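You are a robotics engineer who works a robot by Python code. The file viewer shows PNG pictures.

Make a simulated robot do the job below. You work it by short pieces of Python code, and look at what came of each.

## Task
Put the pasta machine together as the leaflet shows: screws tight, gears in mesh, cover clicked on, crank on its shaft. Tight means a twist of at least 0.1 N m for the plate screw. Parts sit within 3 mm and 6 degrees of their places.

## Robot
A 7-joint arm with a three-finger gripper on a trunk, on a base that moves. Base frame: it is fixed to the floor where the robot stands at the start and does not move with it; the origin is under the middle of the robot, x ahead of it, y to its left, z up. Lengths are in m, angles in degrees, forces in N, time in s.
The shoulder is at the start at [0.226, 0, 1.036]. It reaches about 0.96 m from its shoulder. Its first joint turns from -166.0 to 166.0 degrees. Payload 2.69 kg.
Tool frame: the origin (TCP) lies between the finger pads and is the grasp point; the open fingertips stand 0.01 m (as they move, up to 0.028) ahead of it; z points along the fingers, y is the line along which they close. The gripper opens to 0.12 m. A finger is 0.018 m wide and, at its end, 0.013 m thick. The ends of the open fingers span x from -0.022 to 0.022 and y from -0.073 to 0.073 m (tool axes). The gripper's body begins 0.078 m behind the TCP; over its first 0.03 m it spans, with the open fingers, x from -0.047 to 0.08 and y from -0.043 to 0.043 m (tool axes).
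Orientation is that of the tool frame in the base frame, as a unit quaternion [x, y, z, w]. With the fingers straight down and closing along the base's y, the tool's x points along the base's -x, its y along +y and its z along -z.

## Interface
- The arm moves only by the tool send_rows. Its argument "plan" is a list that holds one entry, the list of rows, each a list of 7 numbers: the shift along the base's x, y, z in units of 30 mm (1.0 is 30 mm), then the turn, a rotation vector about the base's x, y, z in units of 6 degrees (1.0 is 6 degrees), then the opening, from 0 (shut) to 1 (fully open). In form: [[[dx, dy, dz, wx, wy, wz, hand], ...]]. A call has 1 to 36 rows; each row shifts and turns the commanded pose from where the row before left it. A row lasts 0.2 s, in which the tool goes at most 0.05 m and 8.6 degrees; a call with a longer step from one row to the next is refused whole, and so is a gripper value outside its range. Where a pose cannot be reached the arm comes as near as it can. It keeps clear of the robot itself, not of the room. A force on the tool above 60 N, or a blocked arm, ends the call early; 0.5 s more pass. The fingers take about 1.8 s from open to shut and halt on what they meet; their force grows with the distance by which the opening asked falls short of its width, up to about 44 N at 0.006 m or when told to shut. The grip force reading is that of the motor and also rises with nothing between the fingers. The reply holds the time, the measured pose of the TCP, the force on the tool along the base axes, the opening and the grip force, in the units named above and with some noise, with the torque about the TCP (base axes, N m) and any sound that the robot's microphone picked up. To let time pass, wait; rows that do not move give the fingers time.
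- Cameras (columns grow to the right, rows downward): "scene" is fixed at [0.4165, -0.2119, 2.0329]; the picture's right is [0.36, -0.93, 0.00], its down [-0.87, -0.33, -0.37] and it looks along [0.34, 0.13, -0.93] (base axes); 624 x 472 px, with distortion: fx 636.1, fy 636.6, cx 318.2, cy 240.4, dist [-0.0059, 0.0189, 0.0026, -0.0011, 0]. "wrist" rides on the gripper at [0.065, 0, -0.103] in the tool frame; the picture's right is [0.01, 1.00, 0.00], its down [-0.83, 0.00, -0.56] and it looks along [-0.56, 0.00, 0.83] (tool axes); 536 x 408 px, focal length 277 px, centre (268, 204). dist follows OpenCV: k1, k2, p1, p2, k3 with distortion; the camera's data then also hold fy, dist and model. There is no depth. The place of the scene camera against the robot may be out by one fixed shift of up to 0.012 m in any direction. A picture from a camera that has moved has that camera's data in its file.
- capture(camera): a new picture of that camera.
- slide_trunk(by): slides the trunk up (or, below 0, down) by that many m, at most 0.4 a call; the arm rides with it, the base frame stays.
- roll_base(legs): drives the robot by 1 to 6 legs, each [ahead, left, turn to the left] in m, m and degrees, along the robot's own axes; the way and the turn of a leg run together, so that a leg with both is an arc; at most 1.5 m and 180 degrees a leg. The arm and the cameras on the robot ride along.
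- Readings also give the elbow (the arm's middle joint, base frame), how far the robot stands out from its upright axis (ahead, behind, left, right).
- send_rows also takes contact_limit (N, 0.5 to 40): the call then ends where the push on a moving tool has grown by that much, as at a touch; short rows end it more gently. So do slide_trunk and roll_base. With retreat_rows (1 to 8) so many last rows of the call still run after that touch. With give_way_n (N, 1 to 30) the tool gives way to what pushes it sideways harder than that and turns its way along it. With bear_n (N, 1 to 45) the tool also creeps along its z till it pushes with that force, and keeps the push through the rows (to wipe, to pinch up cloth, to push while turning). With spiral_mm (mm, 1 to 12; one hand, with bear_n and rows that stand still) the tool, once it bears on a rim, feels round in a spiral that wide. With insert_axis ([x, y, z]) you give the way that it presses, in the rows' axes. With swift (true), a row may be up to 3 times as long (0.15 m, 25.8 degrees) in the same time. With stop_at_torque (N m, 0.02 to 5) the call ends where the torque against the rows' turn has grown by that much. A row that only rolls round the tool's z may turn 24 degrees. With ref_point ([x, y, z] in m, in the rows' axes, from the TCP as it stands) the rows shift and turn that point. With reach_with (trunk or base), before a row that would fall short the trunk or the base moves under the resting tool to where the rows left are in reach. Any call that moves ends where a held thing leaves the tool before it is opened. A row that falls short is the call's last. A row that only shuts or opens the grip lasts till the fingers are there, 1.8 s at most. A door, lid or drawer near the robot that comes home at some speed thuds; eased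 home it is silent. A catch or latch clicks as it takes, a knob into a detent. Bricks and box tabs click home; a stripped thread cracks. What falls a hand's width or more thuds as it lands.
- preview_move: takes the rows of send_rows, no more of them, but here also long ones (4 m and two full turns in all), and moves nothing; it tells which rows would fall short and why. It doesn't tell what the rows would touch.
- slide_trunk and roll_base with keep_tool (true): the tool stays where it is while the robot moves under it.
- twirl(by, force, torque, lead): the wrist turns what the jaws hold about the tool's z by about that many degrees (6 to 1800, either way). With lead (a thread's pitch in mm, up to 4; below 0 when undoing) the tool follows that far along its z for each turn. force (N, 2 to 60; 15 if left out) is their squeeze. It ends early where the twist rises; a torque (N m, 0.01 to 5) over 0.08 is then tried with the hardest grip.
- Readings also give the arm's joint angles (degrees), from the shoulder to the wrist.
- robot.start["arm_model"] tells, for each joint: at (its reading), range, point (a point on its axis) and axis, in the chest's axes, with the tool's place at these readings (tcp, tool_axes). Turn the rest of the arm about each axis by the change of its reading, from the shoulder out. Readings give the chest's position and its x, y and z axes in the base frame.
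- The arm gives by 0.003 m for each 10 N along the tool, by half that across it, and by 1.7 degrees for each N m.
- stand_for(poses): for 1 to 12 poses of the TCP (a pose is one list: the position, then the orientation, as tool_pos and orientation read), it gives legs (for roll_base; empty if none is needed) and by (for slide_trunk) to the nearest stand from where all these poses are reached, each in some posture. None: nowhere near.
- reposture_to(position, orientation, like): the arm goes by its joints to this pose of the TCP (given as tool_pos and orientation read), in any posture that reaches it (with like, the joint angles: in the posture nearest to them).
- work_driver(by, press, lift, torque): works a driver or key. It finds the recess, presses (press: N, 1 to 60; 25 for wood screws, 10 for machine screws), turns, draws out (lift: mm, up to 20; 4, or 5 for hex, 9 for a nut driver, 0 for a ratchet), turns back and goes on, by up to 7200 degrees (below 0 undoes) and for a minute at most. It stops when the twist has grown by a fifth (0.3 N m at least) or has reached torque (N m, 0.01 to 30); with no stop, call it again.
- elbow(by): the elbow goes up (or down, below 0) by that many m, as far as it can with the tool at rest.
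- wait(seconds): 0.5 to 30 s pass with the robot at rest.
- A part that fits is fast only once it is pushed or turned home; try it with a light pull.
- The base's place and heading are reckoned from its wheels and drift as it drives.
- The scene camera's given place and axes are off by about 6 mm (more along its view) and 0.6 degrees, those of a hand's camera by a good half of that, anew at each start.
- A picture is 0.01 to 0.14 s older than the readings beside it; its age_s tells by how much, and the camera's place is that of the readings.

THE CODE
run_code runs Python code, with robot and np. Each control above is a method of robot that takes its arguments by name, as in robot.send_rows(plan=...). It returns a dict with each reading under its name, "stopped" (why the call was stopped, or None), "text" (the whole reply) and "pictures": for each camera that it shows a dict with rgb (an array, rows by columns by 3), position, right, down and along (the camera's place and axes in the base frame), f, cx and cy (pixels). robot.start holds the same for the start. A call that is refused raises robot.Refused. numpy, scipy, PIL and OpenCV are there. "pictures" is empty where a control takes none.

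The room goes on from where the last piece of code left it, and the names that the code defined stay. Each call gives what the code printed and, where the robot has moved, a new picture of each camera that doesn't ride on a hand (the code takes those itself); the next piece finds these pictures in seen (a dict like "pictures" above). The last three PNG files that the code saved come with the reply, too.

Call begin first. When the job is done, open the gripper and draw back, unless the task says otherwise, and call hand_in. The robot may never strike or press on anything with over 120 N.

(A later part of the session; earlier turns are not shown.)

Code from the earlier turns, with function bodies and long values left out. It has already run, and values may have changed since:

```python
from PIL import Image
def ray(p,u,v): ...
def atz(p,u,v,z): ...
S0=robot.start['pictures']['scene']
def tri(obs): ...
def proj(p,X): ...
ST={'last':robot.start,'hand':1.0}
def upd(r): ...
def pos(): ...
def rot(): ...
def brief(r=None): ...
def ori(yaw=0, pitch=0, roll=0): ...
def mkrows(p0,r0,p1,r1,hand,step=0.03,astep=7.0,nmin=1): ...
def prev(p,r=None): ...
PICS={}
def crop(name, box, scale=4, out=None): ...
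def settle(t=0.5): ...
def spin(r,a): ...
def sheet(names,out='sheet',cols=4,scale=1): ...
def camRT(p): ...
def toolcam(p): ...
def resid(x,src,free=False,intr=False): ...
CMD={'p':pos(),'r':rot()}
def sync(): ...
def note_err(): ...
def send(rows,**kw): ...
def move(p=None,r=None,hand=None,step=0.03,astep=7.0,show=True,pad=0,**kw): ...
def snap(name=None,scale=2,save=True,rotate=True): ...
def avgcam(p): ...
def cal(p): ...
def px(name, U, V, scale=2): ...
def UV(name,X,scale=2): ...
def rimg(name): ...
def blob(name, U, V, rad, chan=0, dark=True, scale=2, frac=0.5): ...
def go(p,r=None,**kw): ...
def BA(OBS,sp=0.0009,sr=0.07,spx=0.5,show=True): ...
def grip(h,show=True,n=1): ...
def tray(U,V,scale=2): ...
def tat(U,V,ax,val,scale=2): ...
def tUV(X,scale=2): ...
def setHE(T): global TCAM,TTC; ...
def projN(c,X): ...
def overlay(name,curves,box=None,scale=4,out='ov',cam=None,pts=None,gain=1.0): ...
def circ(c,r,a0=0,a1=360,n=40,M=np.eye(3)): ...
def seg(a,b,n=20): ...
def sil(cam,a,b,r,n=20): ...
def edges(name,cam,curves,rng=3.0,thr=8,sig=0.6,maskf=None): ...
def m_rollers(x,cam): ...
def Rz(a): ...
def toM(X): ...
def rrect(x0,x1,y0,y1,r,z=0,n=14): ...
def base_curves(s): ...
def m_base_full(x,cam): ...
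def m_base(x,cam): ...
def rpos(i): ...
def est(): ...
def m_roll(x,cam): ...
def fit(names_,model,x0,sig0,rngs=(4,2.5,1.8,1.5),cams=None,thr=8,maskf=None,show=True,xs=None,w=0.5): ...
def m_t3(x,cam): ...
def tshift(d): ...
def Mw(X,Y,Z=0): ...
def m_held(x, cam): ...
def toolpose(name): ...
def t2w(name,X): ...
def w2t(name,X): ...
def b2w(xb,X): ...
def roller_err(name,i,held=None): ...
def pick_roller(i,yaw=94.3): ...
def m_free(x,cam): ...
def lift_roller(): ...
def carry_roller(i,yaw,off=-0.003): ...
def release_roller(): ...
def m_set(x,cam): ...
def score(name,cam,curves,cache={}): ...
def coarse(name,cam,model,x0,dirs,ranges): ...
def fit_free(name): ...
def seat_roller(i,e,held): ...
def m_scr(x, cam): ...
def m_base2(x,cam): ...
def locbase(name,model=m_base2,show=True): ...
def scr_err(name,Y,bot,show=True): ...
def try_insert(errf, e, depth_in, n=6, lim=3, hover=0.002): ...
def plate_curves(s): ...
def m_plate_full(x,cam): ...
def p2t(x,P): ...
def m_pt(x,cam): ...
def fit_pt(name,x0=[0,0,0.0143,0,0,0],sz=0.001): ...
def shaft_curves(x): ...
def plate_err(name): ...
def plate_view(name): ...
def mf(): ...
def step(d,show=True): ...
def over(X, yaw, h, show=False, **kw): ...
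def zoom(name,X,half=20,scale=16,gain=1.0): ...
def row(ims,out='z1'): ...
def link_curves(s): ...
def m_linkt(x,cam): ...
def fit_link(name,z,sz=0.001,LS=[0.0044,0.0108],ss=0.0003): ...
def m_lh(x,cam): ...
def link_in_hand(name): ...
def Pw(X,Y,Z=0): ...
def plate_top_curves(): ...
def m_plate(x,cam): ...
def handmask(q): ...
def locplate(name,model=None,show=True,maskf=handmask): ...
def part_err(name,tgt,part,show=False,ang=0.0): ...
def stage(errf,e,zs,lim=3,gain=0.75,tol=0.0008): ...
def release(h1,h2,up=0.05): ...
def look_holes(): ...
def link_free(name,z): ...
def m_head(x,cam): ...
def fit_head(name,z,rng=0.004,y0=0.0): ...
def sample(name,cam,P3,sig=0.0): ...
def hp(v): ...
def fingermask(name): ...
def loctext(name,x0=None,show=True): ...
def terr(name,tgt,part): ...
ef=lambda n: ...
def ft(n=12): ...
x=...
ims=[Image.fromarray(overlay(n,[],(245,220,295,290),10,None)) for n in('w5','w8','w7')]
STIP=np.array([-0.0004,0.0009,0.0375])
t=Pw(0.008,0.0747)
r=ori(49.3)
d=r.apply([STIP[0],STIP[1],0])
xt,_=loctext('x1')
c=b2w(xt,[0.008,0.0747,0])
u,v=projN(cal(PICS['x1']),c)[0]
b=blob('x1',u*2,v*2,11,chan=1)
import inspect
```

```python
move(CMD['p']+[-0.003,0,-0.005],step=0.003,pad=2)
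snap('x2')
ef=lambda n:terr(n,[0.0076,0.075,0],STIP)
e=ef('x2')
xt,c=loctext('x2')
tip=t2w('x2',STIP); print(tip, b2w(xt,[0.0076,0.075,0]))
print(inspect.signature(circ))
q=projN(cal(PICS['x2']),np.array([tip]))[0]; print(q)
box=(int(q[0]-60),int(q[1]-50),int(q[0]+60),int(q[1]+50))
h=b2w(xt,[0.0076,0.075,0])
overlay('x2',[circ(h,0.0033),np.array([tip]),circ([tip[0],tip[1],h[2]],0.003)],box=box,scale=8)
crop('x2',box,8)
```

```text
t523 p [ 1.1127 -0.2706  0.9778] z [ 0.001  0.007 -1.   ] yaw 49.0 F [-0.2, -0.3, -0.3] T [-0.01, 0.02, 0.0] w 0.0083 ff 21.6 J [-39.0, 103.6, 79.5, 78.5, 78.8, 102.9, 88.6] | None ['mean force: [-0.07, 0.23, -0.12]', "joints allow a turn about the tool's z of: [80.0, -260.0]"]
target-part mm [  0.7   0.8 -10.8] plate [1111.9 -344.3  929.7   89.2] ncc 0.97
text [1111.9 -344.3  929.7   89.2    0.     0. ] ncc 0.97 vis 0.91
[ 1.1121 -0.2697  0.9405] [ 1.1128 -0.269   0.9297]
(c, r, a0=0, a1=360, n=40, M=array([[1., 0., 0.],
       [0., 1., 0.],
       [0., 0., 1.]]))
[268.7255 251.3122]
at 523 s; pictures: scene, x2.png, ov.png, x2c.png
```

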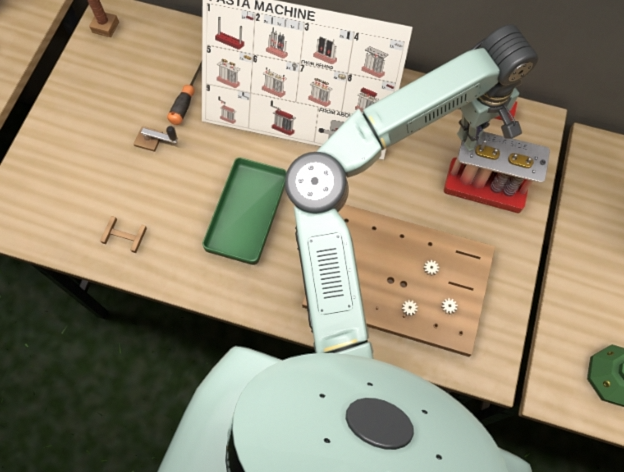

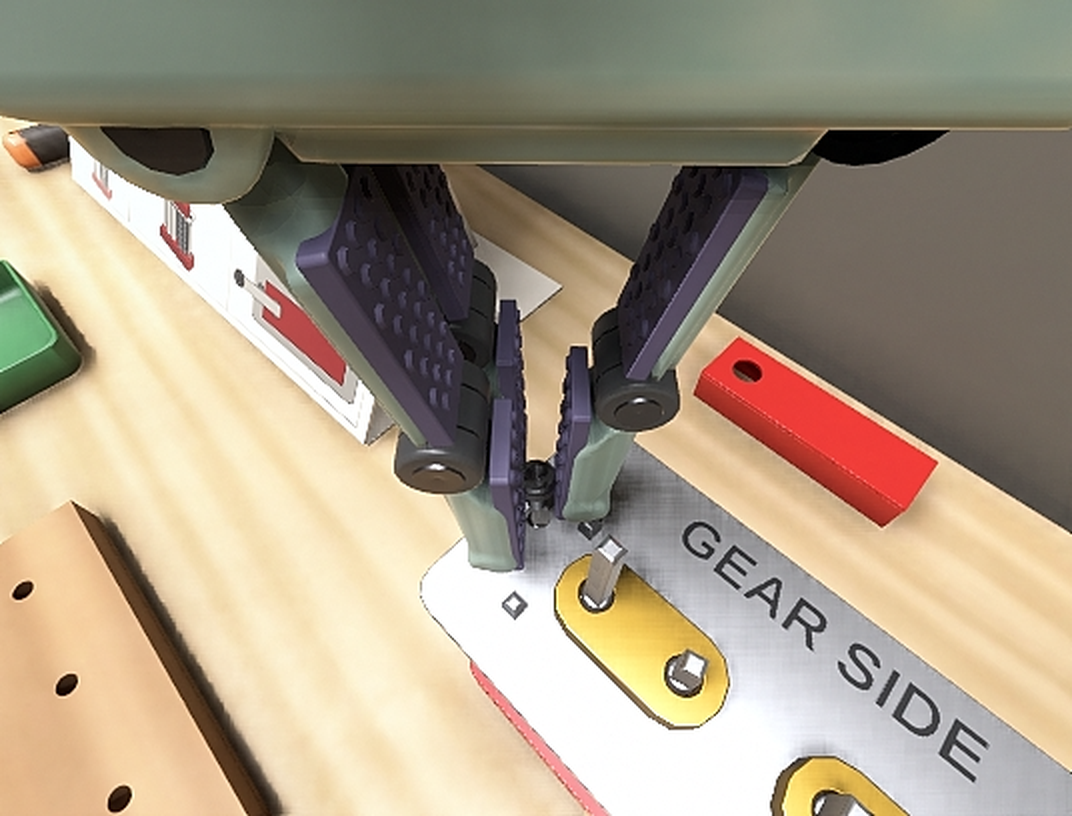

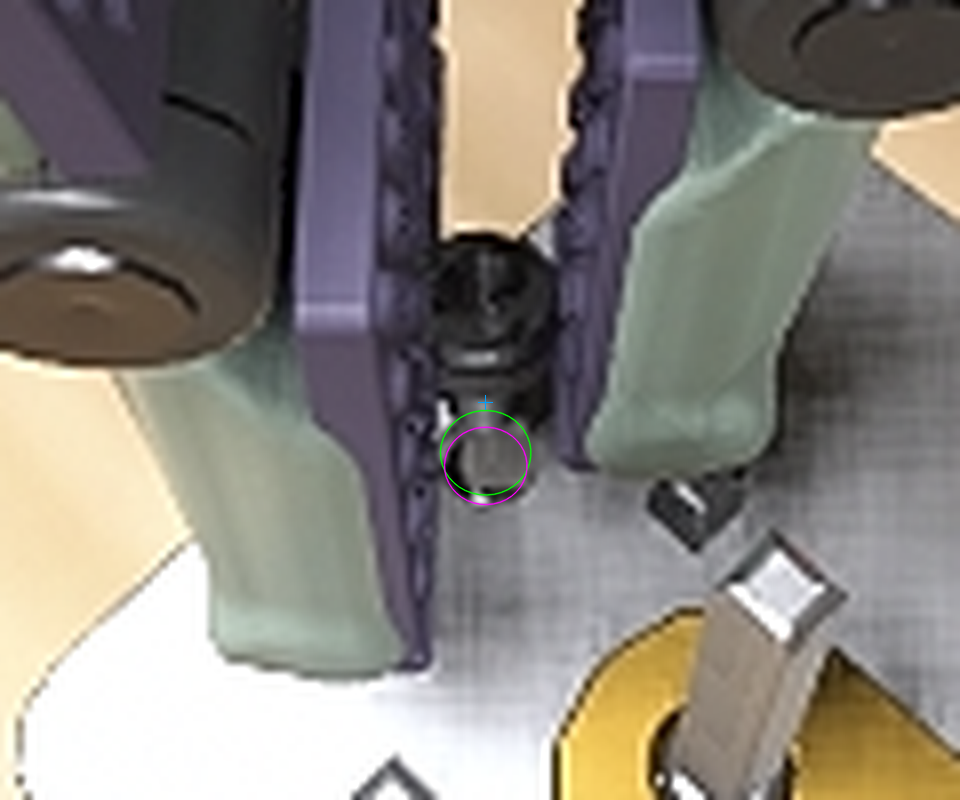

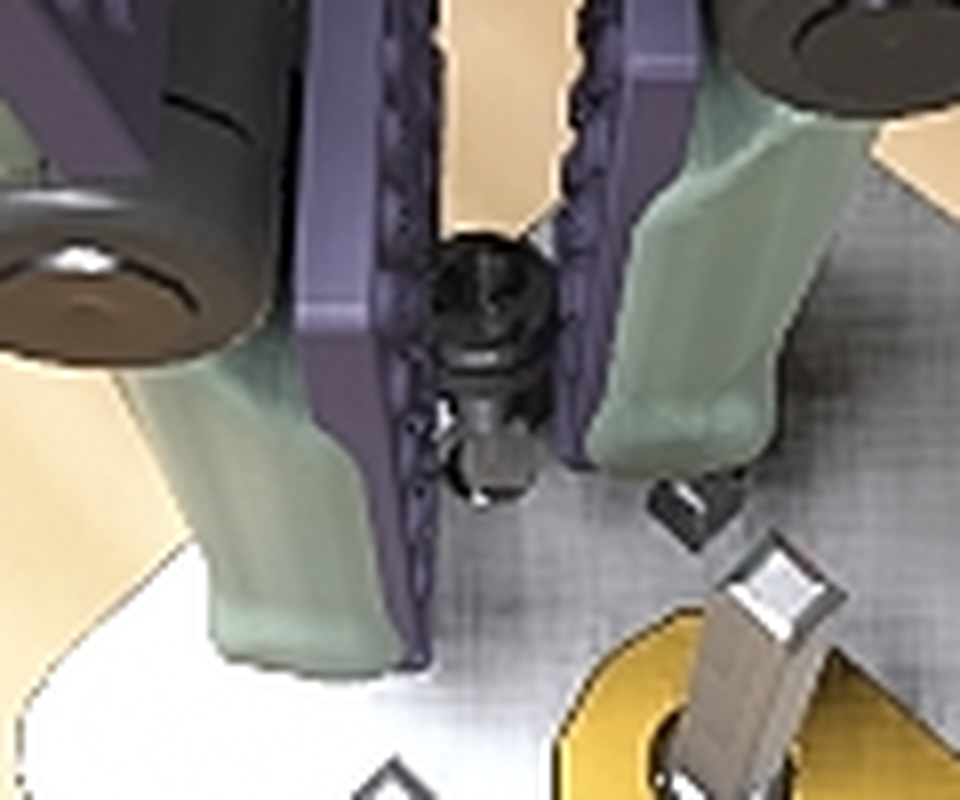

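```python
ef=lambda n:terr(n,[0.0079,0.0748,0],STIP)
e=ef('x2')
ok,e=stage(ef,e,[-0.005,-0.002],tol=0.0006)
snap('x3',save=False)
tip=t2w('x3',STIP);q=projN(cal(PICS['x3']),np.array([tip]))[0]
box=(int(q[0]-60),int(q[1]-50),int(q[0]+60),int(q[1]+50)); crop('x3',box,8)
```

```text
target-part mm [  1.    0.6 -10.8] plate [1111.9 -344.3  929.7   89.2] ncc 0.97
target-part mm [ 1.   0.6 -9.8] plate [1113.  -345.1  929.6   88.7] ncc 0.96
target-part mm [  0.8  -0.5 -10.6] plate [1112.4 -344.5  929.4   89.6] ncc 0.96
target-part mm [  0.8  -0.6 -10.7] plate [1112.4 -344.5  929.4   89.6] ncc 0.96
target-part mm [-0.3  0.8 -5.1] plate [1113.  -345.2  928.9   88.2] ncc 0.96
   F [0.51, -0.17, 0.65] [0.04, -0.01, -0.01] 
target-part mm [-0.3  0.8 -5.2] plate [1113.  -345.2  929.    88.3] ncc 0.96
target-part mm [ 0.1 -0.1 -5.1] plate [1112.3 -344.7  929.3   89.2] ncc 0.96
target-part mm [ 0.  -0.1 -1.7] plate [1112.3 -344.3  929.2   89.3] ncc 0.96
   F [-0.04, 0.27, -0.08] [0.01, 0.0, 0.0]
at 529 s; pictures: scene, x3c.png
```

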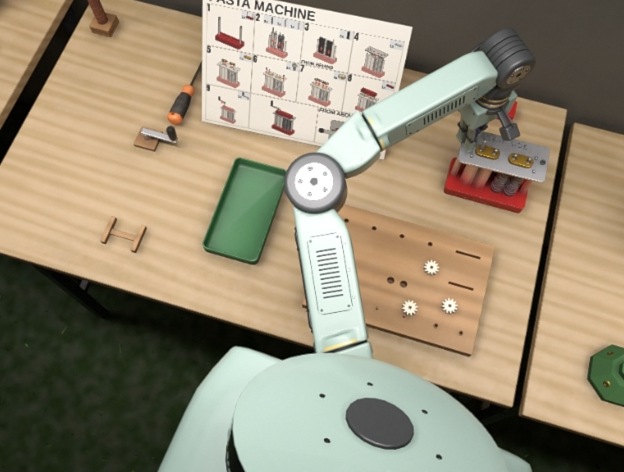

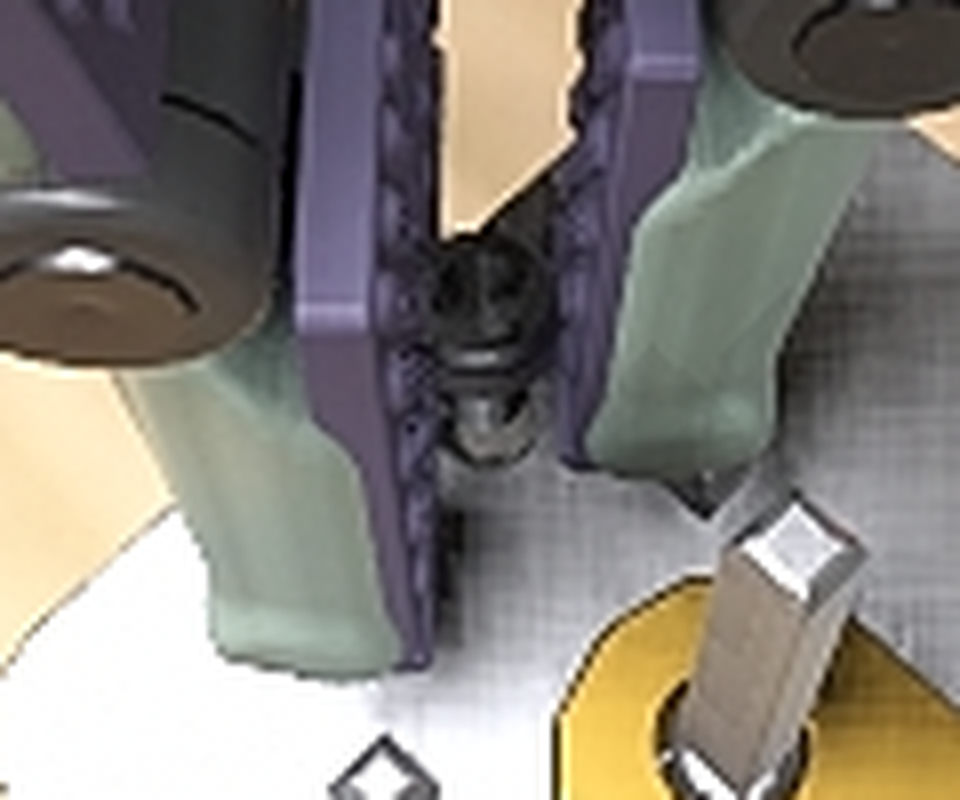

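```python
for i in range(7):
    f=step([0,0,-0.001]); snap('t',save=False); e=ef('t')
    if f[2]>1.5 or np.hypot(f[0],f[1])>1.8 or e[2]>0.0037: break
snap('x4',save=False); crop('x4',box,8)
```

```text
p [ 1.1143 -0.2714  0.9685] F [-0.18  0.32 -0.19] T [0.02, 0.03, -0.01] 
target-part mm [ 0.1 -0.1 -0.8] plate [1112.8 -344.8  929.9   89.1] ncc 0.96
p [ 1.1136 -0.2698  0.9659] F [-0.07  0.1  -0.32] T [-0.02, -0.03, 0.02] 
target-part mm [-0.   0.1  0.8] plate [1111.9 -344.2  929.1   89.3] ncc 0.96
p [ 1.1145 -0.2706  0.9656] F [ 0.    0.11 -0.56] T [0.01, 0.02, -0.01] 
target-part mm [0.1 0.  1.6] plate [1112.9 -344.5  929.7   89.5] ncc 0.96
p [ 1.1141 -0.2704  0.964 ] F [-0.2  -0.15  0.12] T [-0.01, 0.03, 0.01] 
target-part mm [ 0.4 -0.9  2.8] plate [1112.2 -345.   929.2   89. ] ncc 0.96
p [ 1.114  -0.2706  0.9638] F [-0.35 -0.32  0.26] T [0.0, -0.01, -0.01] 
target-part mm [0.1 0.  3.5] plate [1112.5 -344.9  929.5   89.7] ncc 0.96
p [ 1.114  -0.2706  0.9638] F [-0.02  0.    1.92] T [-0.04, -0.05, -0.01] 
target-part mm [0.1 0.1 3.6] plate [1112.5 -344.9  929.5   89.7] ncc 0.96
at 535 s; pictures: scene, x4c.png
```

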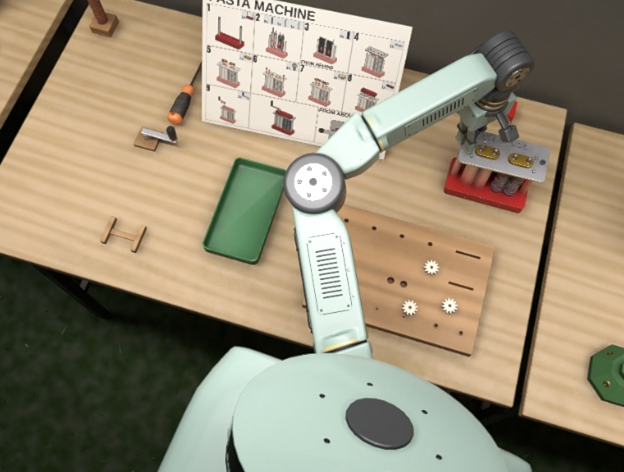

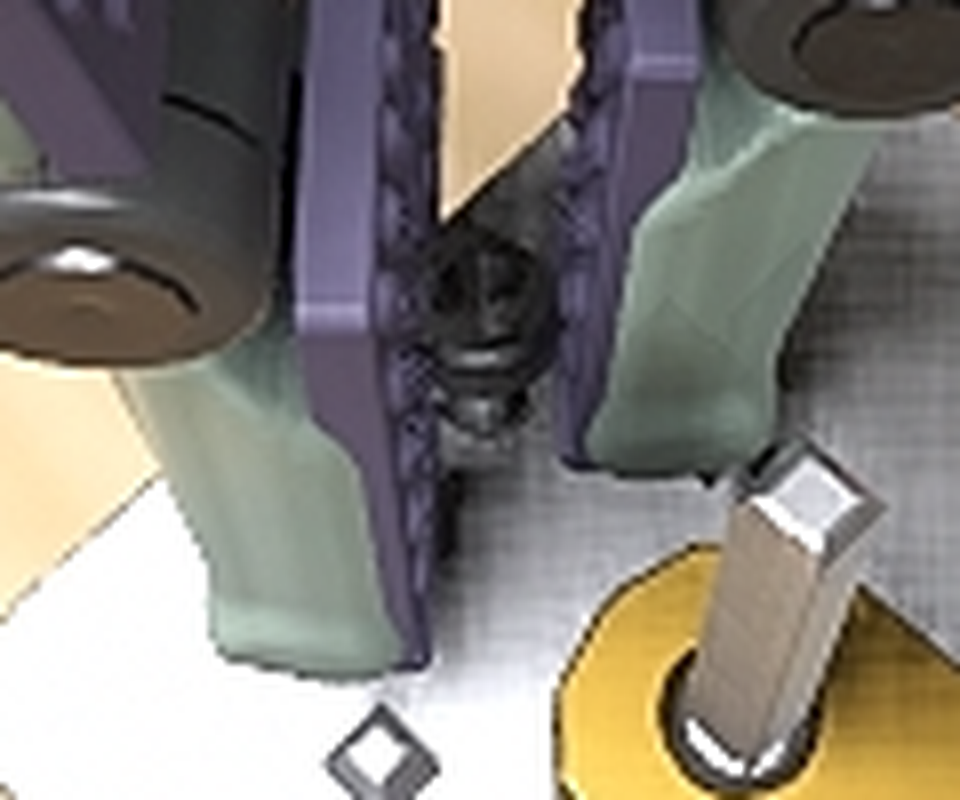

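```python
step([0,0,0.0012])
grip(0.065,n=3); snap('x5',save=False); crop('x5',box,6)
grip(0.11,n=3); snap('x6',save=False); crop('x6',box,6)
move(CMD['p']+[0,0,0.012],step=0.004,show=False); move(CMD['p']+[0,0,0.03],step=0.01,pad=2)
snap('x7')
```

```text
p [ 1.1148 -0.2701  0.9636] F [-0.01 -0.24  0.  ] T [-0.01, 0.0, -0.05] 
t536 p [ 1.1163 -0.2693  0.9639] z [ 0.006  0.007 -1.   ] yaw 49.3 F [6.8, -0.5, -0.5] T [-0.05, -0.15, 0.0] w 0.0088 ff 6.8 J [-39.3, 102.6, 80.3, 79.2, 79.8, 101.6, 88.5] | None ['mean force: [1.32, -0.26, 0.25]', "joints allow a turn about the tool's z of: [80.0, -270.0]"]
t538 p [ 1.1164 -0.2693  0.9643] z [ 0.008  0.006 -1.   ] yaw 49.3 F [-0.4, 0.1, 0.3] T [-0.02, -0.03, 0.03] w 0.0132 ff 0.0 J [-39.3, 102.6, 80.3, 79.1, 79.8, 101.6, 88.5] | None ['mean force: [-0.19, 0.35, 0.71]', "joints allow a turn about the tool's z of: [80.0, -270.0]"]
t540 p [ 1.1147 -0.27    1.0075] z [-0.001  0.002 -1.   ] yaw 49.2 F [-0.6, 0.3, -0.2] T [0.01, -0.01, 0.0] w 0.0132 ff 0.0 J [-38.3, 105.8, 78.1, 75.7, 77.2, 105.1, 89.7] | None ['mean force: [-0.34, -0.05, 0.03]', "joints allow a turn about the tool's z of: [80.0, -270.0]"]
at 541 s; pictures: scene, x5c.png, x6c.png, x7.png
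```

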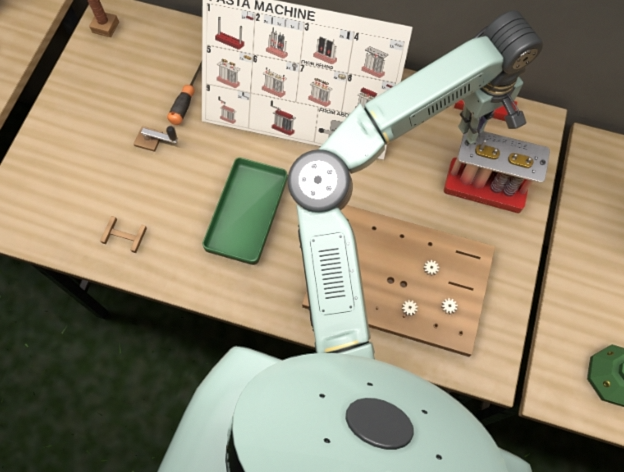

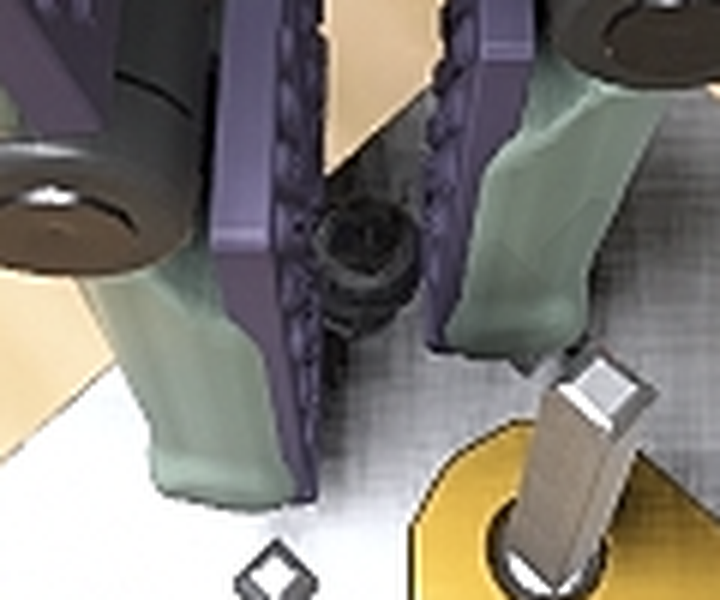

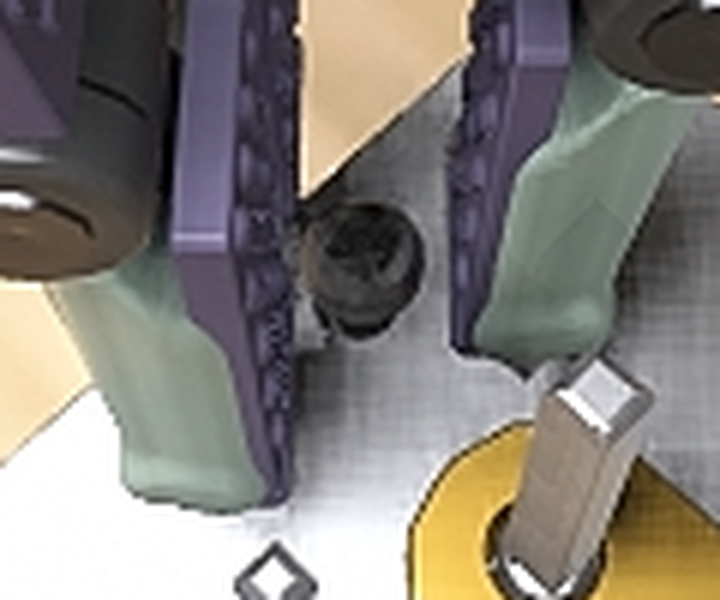

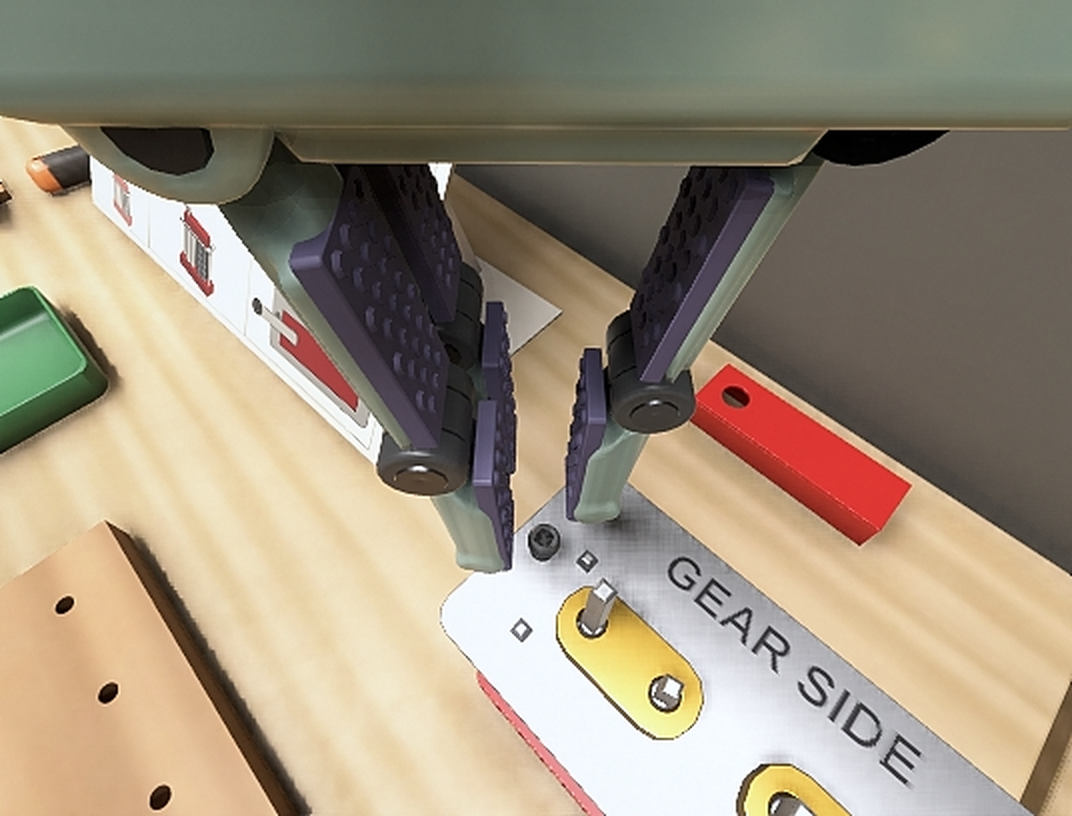

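```python
move(CMD['p']+[0,0,0.03],step=0.015,show=False)
go([1.10,-0.345,1.02],ori(4.3,0),hand=0.9,pad=2)
snap('y1')
xt,c=loctext('y1')
cv=[]
for Y in (0.0747,-0.0747):
    for z in (0.0035,0.0072):
        cv.append(circ(b2w(xt,[0.008,Y,z]),0.00525))
overlay('y1',cv,box=(100,180,440,380),scale=4)
```

```text
t543 p [ 1.1012 -0.3452  1.0204] z [ 0.004  0.006 -1.   ] yaw 4.0 F [-0.6, 0.4, -0.3] T [0.02, 0.03, 0.03] w 0.1079 ff 0.0 J [-31.3, 107.3, 78.0, 76.3, 75.8, 105.4, 126.9] | None ['mean force: [0.02, 0.33, -0.19]', "joints allow a turn about the tool's z of: [40.0, -300.0]"]
text [1114.3 -346.2  929.7   83.4    0.     0. ] ncc 0.83 vis 0.92
at 543 s; pictures: scene, y1.png, ov.png
```

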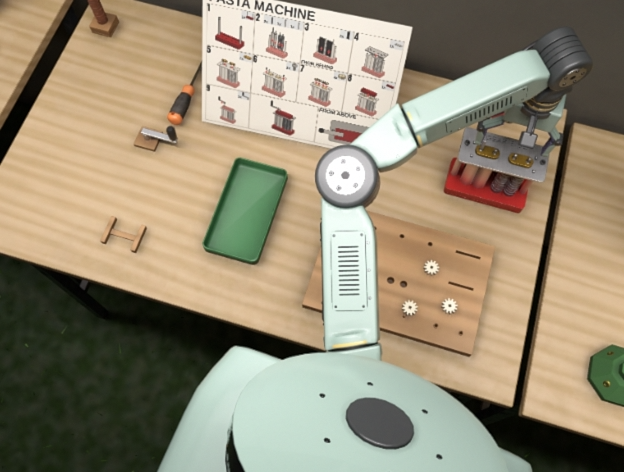

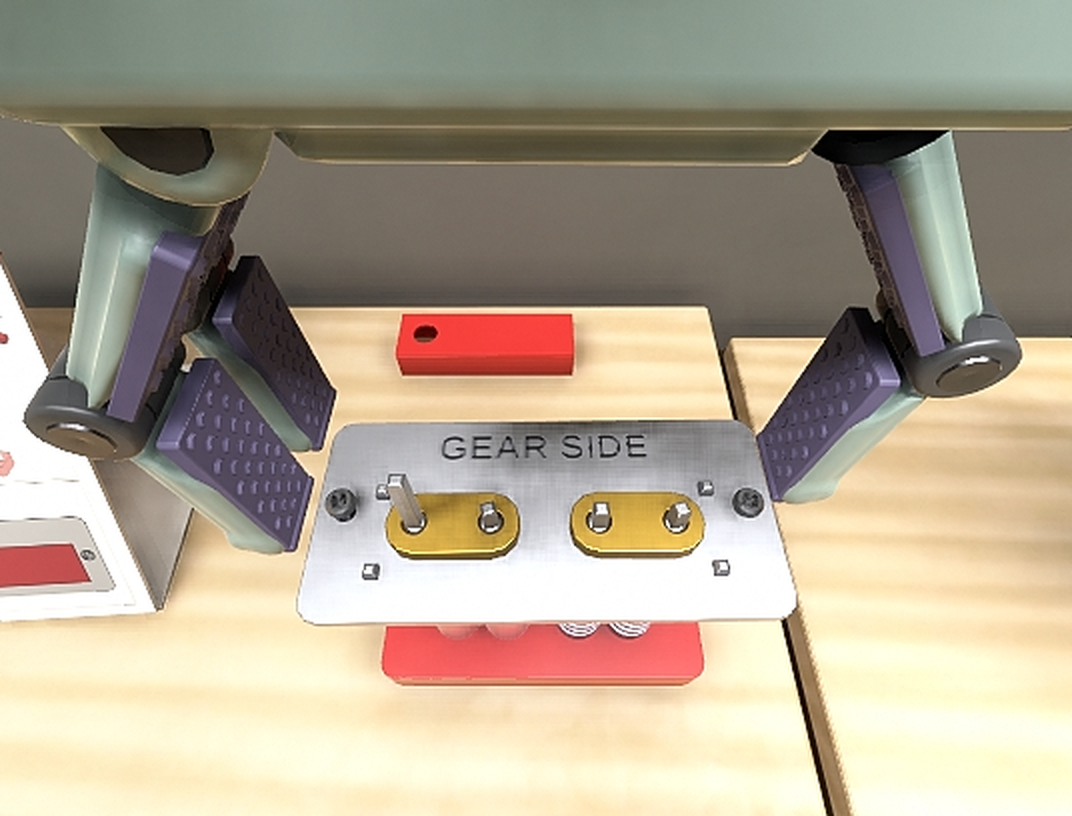

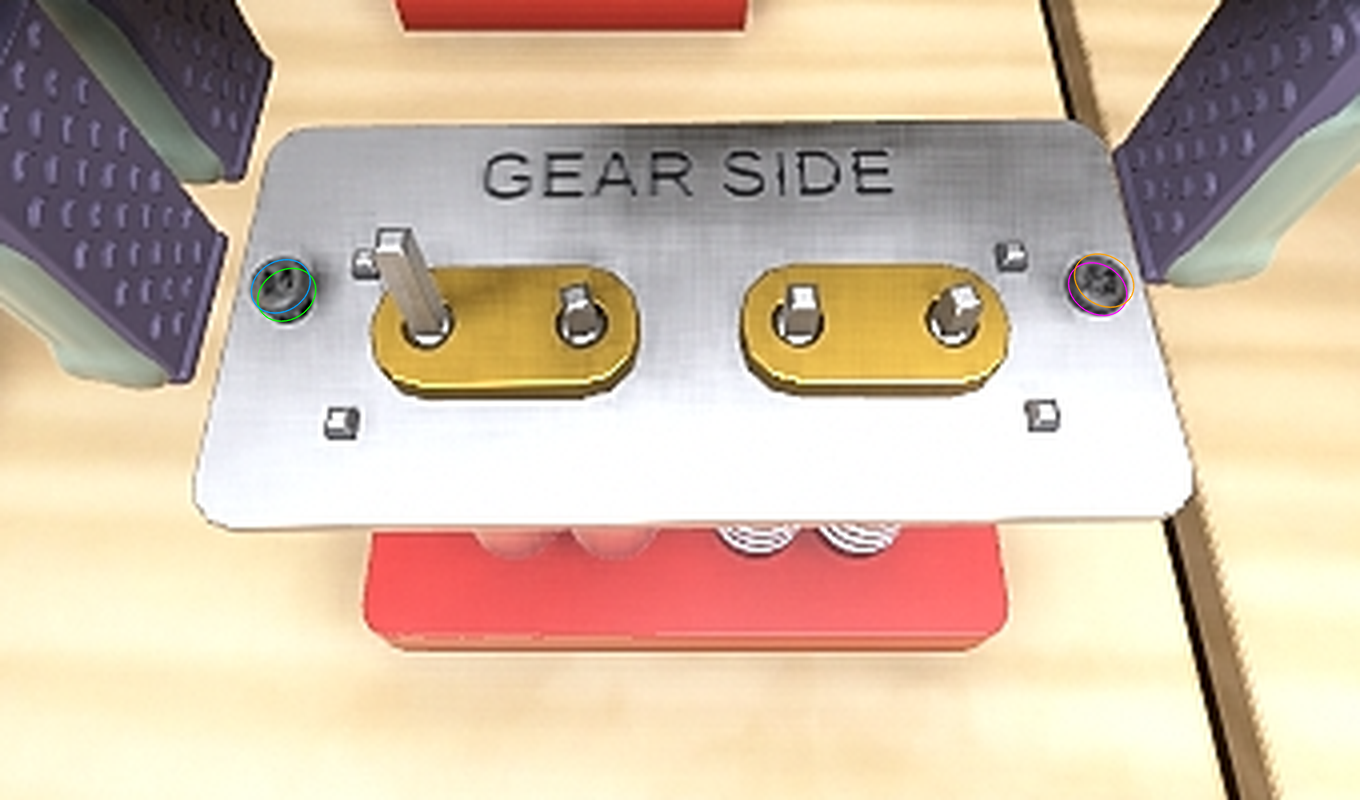

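```python
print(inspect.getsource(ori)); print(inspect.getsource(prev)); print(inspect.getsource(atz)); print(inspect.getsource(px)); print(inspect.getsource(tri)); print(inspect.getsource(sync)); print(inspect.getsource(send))
print(type(S0), S0.keys() if hasattr(S0,'keys') else '')
print(ST['last']['text'])
for p,r in [([0.95,0.30,1.0],ori(0,0)),([1.05,0.385,0.80],ori(0,0)),([1.05,0.385,0.80],ori(0,30)),([1.05,0.385,0.80],ori(0,-30))]:
    print(p, r.apply([0,0,1]).round(2), prev(p,r)); print(robot.stand_for(poses=[list(p)+list(r.as_quat())])['text'])
```

```text
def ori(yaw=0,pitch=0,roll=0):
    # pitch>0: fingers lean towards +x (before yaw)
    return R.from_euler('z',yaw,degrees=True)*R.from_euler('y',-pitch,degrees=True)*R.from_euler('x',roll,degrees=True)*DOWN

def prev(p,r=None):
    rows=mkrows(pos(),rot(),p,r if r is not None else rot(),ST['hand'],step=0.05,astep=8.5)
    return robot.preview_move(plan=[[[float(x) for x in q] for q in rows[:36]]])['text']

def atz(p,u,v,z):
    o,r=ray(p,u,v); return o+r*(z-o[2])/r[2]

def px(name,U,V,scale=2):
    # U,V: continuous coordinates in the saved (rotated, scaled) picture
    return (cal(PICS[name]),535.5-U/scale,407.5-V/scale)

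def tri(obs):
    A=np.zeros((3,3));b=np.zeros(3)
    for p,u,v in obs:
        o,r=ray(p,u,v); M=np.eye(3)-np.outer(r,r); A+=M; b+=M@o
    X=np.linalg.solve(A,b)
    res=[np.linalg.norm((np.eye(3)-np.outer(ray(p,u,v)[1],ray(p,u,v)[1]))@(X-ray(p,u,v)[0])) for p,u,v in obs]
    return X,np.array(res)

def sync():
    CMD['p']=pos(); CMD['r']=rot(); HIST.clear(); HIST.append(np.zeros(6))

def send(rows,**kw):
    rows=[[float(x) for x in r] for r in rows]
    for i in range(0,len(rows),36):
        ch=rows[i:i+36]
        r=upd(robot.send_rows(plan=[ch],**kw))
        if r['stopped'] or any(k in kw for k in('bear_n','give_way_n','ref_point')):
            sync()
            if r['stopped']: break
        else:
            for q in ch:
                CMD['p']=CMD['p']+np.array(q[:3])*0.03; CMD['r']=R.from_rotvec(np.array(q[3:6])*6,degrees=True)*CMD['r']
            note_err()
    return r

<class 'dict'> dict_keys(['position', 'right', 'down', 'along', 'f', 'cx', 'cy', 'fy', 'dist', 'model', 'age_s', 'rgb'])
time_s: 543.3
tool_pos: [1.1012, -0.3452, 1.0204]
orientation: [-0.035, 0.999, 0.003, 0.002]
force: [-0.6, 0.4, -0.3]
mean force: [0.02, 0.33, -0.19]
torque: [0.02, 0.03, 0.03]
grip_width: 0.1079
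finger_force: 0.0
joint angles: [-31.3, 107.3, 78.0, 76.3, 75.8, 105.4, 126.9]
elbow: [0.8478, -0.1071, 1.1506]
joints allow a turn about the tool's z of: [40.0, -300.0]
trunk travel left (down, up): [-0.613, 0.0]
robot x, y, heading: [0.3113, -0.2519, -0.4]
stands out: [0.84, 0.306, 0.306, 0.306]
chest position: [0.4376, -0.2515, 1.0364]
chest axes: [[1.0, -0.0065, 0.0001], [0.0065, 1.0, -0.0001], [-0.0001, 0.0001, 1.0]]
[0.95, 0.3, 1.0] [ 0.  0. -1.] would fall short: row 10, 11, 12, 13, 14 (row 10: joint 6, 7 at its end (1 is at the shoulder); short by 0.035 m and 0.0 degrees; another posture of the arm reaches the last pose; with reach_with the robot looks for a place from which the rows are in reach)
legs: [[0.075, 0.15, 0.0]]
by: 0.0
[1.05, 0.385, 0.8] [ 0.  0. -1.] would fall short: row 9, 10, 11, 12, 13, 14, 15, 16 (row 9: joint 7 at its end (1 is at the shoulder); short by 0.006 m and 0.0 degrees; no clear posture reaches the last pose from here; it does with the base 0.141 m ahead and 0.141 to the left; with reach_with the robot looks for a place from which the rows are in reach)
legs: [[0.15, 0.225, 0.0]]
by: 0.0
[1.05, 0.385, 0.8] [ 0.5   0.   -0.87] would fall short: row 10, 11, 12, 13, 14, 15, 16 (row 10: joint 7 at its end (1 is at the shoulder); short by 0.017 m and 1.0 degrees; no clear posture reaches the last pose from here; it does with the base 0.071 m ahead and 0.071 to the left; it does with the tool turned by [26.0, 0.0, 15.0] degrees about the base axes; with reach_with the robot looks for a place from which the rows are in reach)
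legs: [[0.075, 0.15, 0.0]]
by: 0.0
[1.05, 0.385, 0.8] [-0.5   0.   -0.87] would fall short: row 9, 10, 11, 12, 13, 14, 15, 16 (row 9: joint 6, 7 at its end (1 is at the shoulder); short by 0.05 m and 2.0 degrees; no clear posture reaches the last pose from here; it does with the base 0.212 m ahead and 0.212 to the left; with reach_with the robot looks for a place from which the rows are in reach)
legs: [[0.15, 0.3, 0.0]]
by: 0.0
at 543 s; pictures: scene
```

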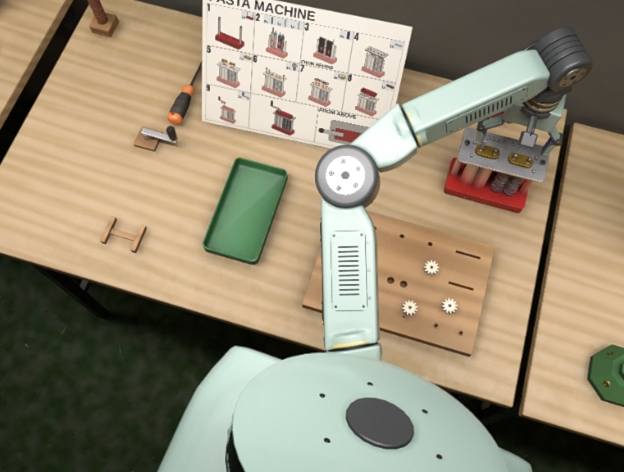

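```python
sc=seen['scene']
for n,(u,v,z) in dict(e1=(2,251,0.778),e2=(230,325,0.778),e3=(514,415,0.778),rear=(174,124,0.793),front=(188,86,0.793),tip=(200,55,0.781),crankH=(172,128,0.85),hub=(143,132,0.81),leg=(100,312,0.0),leg2=(45,270,0.7)).items():
    print(n,atz(sc,u,v,z).round(3))
Image.fromarray(sc['rgb']).crop((110,20,260,170)).resize((1050,1050),Image.LANCZOS).save('sd.png')
Image.fromarray(S0['rgb']).resize((1248,944),Image.LANCZOS).save('s0.png')
```

```text
e1 [0.619 0.578 0.778]
e2 [0.644 0.066 0.778]
e3 [ 0.678 -0.513  0.778]
rear [1.021 0.369 0.793]
front [1.125 0.383 0.793]
tip [1.222 0.4   0.781]
crankH [0.982 0.342 0.85 ]
hub [0.969 0.416 0.81 ]
leg [0.673 0.654 0.   ]
leg2 [0.626 0.515 0.7  ]
at 543 s; pictures: sd.png, s0.png
```

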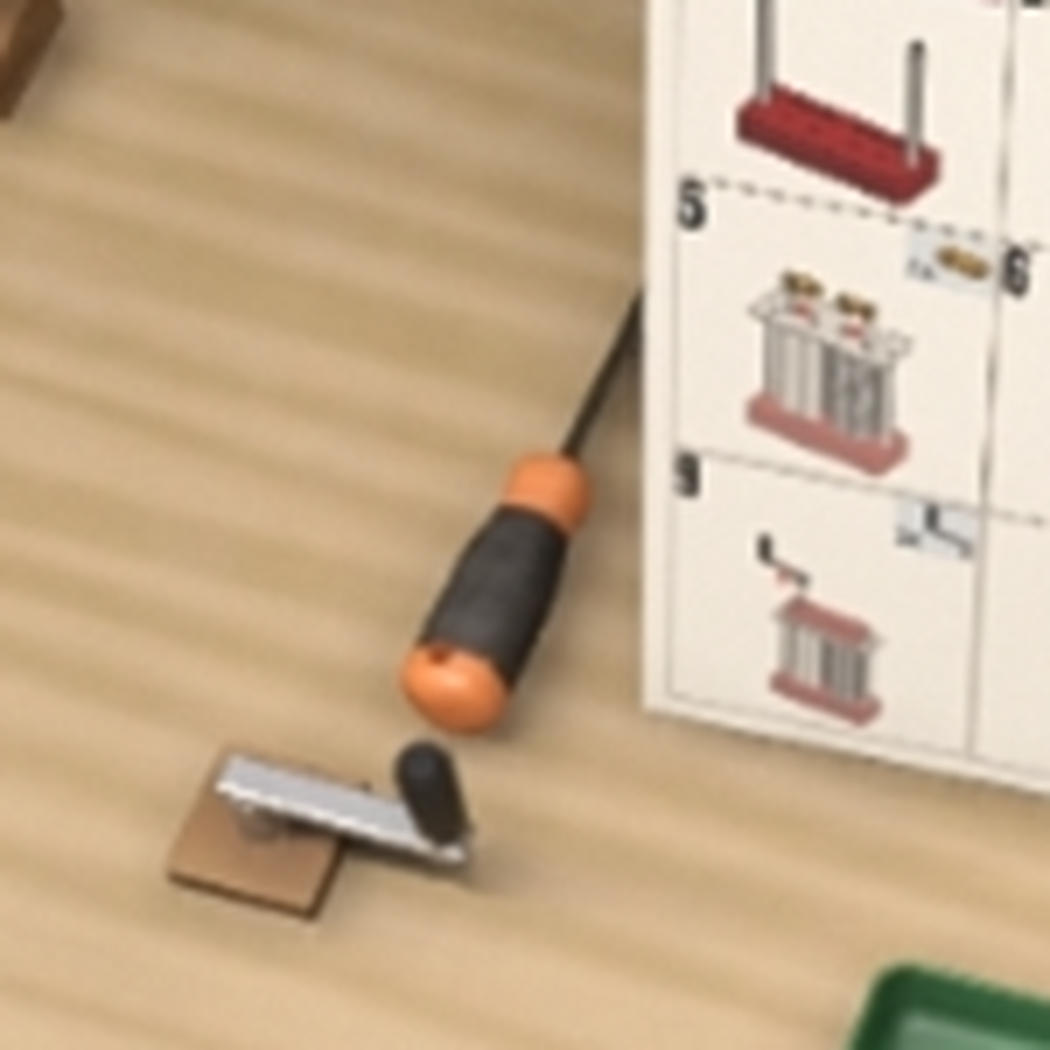

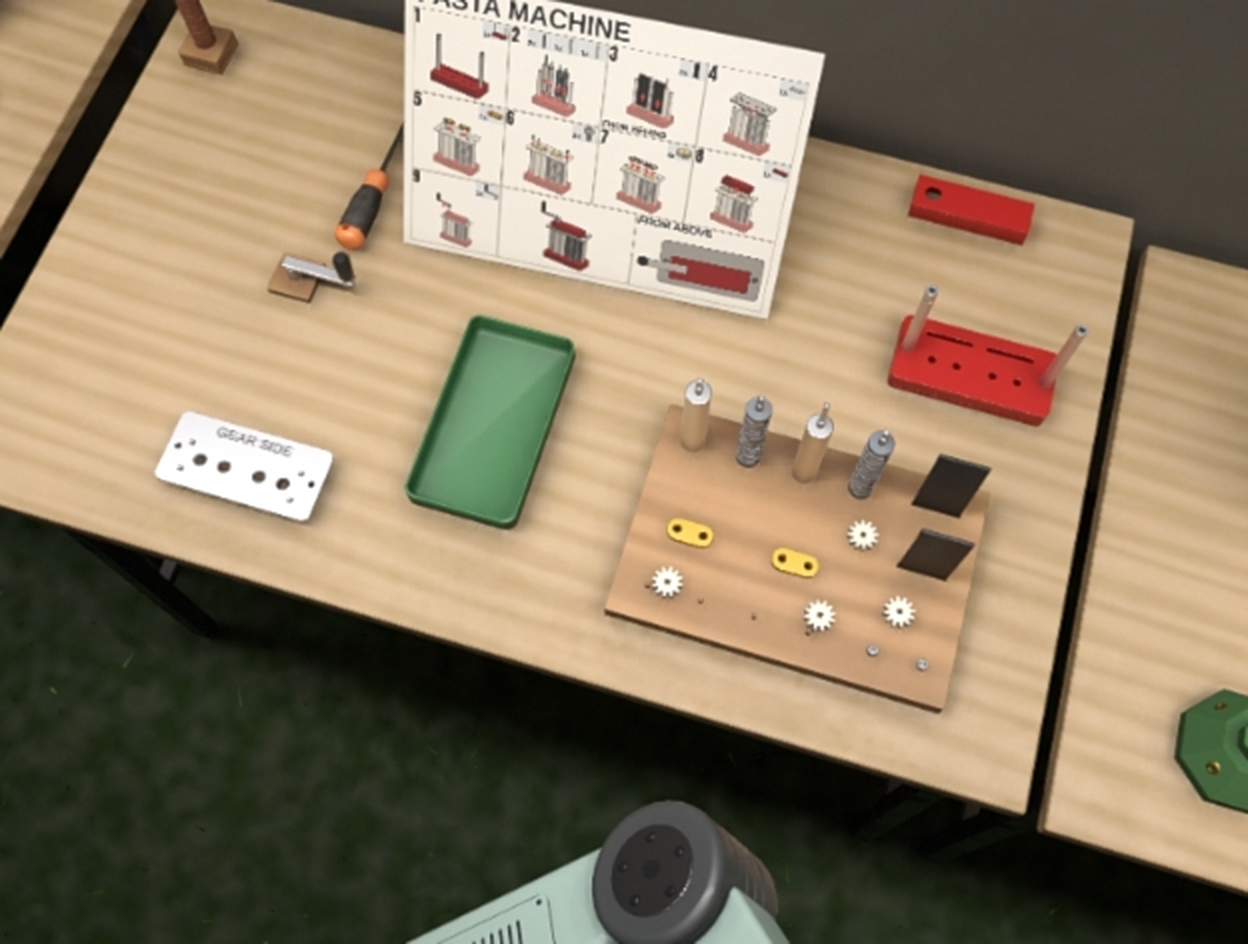

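```python
go([1.08,-0.345,1.08],show=False)
go([0.97,-0.28,1.08],ori(8,0),hand=0.6)
r=upd(robot.roll_base(legs=[[-0.045,0,0],[0,0.62,0]])); sync(); print(r['text'])
```

```text
t546 p [ 0.9715 -0.2818  1.0805] z [ 0.006 -0.004 -1.   ] yaw 7.8 F [0.2, 0.1, -0.1] T [-0.03, 0.07, 0.01] w 0.0718 ff 0.1 J [-52.2, 111.2, 64.3, 100.3, 63.2, 109.1, 114.2] | None ["joints allow a turn about the tool's z of: [60.0, -290.0]"]
time_s: 551.6
tool_pos: [0.9285, 0.353, 1.0805]
orientation: [-0.067, 0.998, 0.0, 0.003]
force: [-0.1, 0.3, 0.4]
torque: [0.03, -0.01, -0.03]
grip_width: 0.0718
finger_force: 0.0
joint angles: [-52.1, 111.3, 64.3, 100.2, 63.2, 109.3, 114.2]
elbow: [0.721, 0.6198, 1.1775]
trunk travel left (down, up): [-0.612, 0.001]
robot x, y, heading: [0.2686, 0.3819, -0.0]
stands out: [0.709, 0.306, 0.307, 0.306]
chest position: [0.3958, 0.3811, 1.0356]
chest axes: [[1.0, -0.0058, 0.0], [0.0058, 1.0, -0.0001], [0.0, 0.0001, 1.0]]
at 552 s; pictures: scene
```

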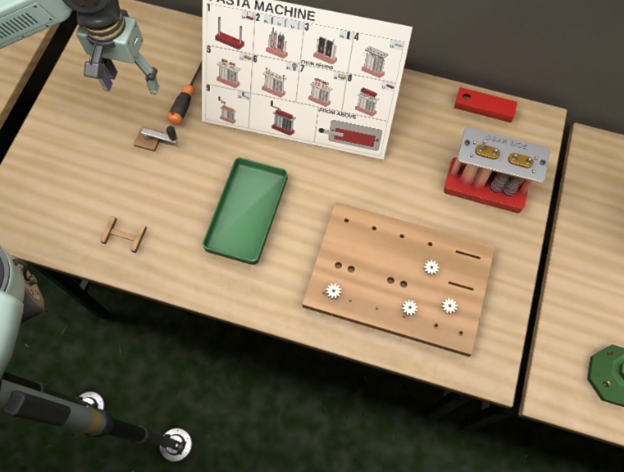

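```python
go([1.02,0.40,0.96],ori(8,0),hand=0.9,pad=2); snap('d1')
go([1.07,0.39,0.92],ori(8,0),pad=2); snap('d2')
go([1.0,0.44,0.93],ori(-15,0),pad=2); snap('d3')
```

```text
t553 p [1.0199 0.4017 0.9622] z [-0.     0.002 -1.   ] yaw 8.3 F [0.2, -0.3, 0.4] T [0.01, -0.02, 0.01] w 0.1081 ff 0.1 J [-50.6, 104.0, 79.7, 92.4, 75.5, 99.4, 127.1] | None ['mean force: [0.18, -0.21, -0.33]', "joints allow a turn about the tool's z of: [40.0, -300.0]"]
t555 p [1.0725 0.3895 0.9221] z [-0.002  0.002 -1.   ] yaw 8.1 F [-0.1, -0.2, -0.4] T [0.01, 0.04, 0.0] w 0.1081 ff 0.0 J [-43.0, 101.0, 84.6, 82.1, 79.8, 96.9, 131.2] | None ['mean force: [0.37, -0.29, 0.02]', "joints allow a turn about the tool's z of: [40.0, -310.0]"]
t556 p [0.9991 0.4384 0.9307] z [ 0.  0. -1.] yaw -15.1 F [0.0, 0.1, -0.3] T [-0.01, 0.01, -0.01] w 0.1081 ff 0.1 J [-57.3, 100.1, 79.8, 98.5, 78.5, 98.4, 151.7] | None ['mean force: [-0.47, -0.31, -0.14]', "joints allow a turn about the tool's z of: [20.0, -330.0]"]
at 556 s; pictures: scene, d1.png, d2.png, d3.png
```

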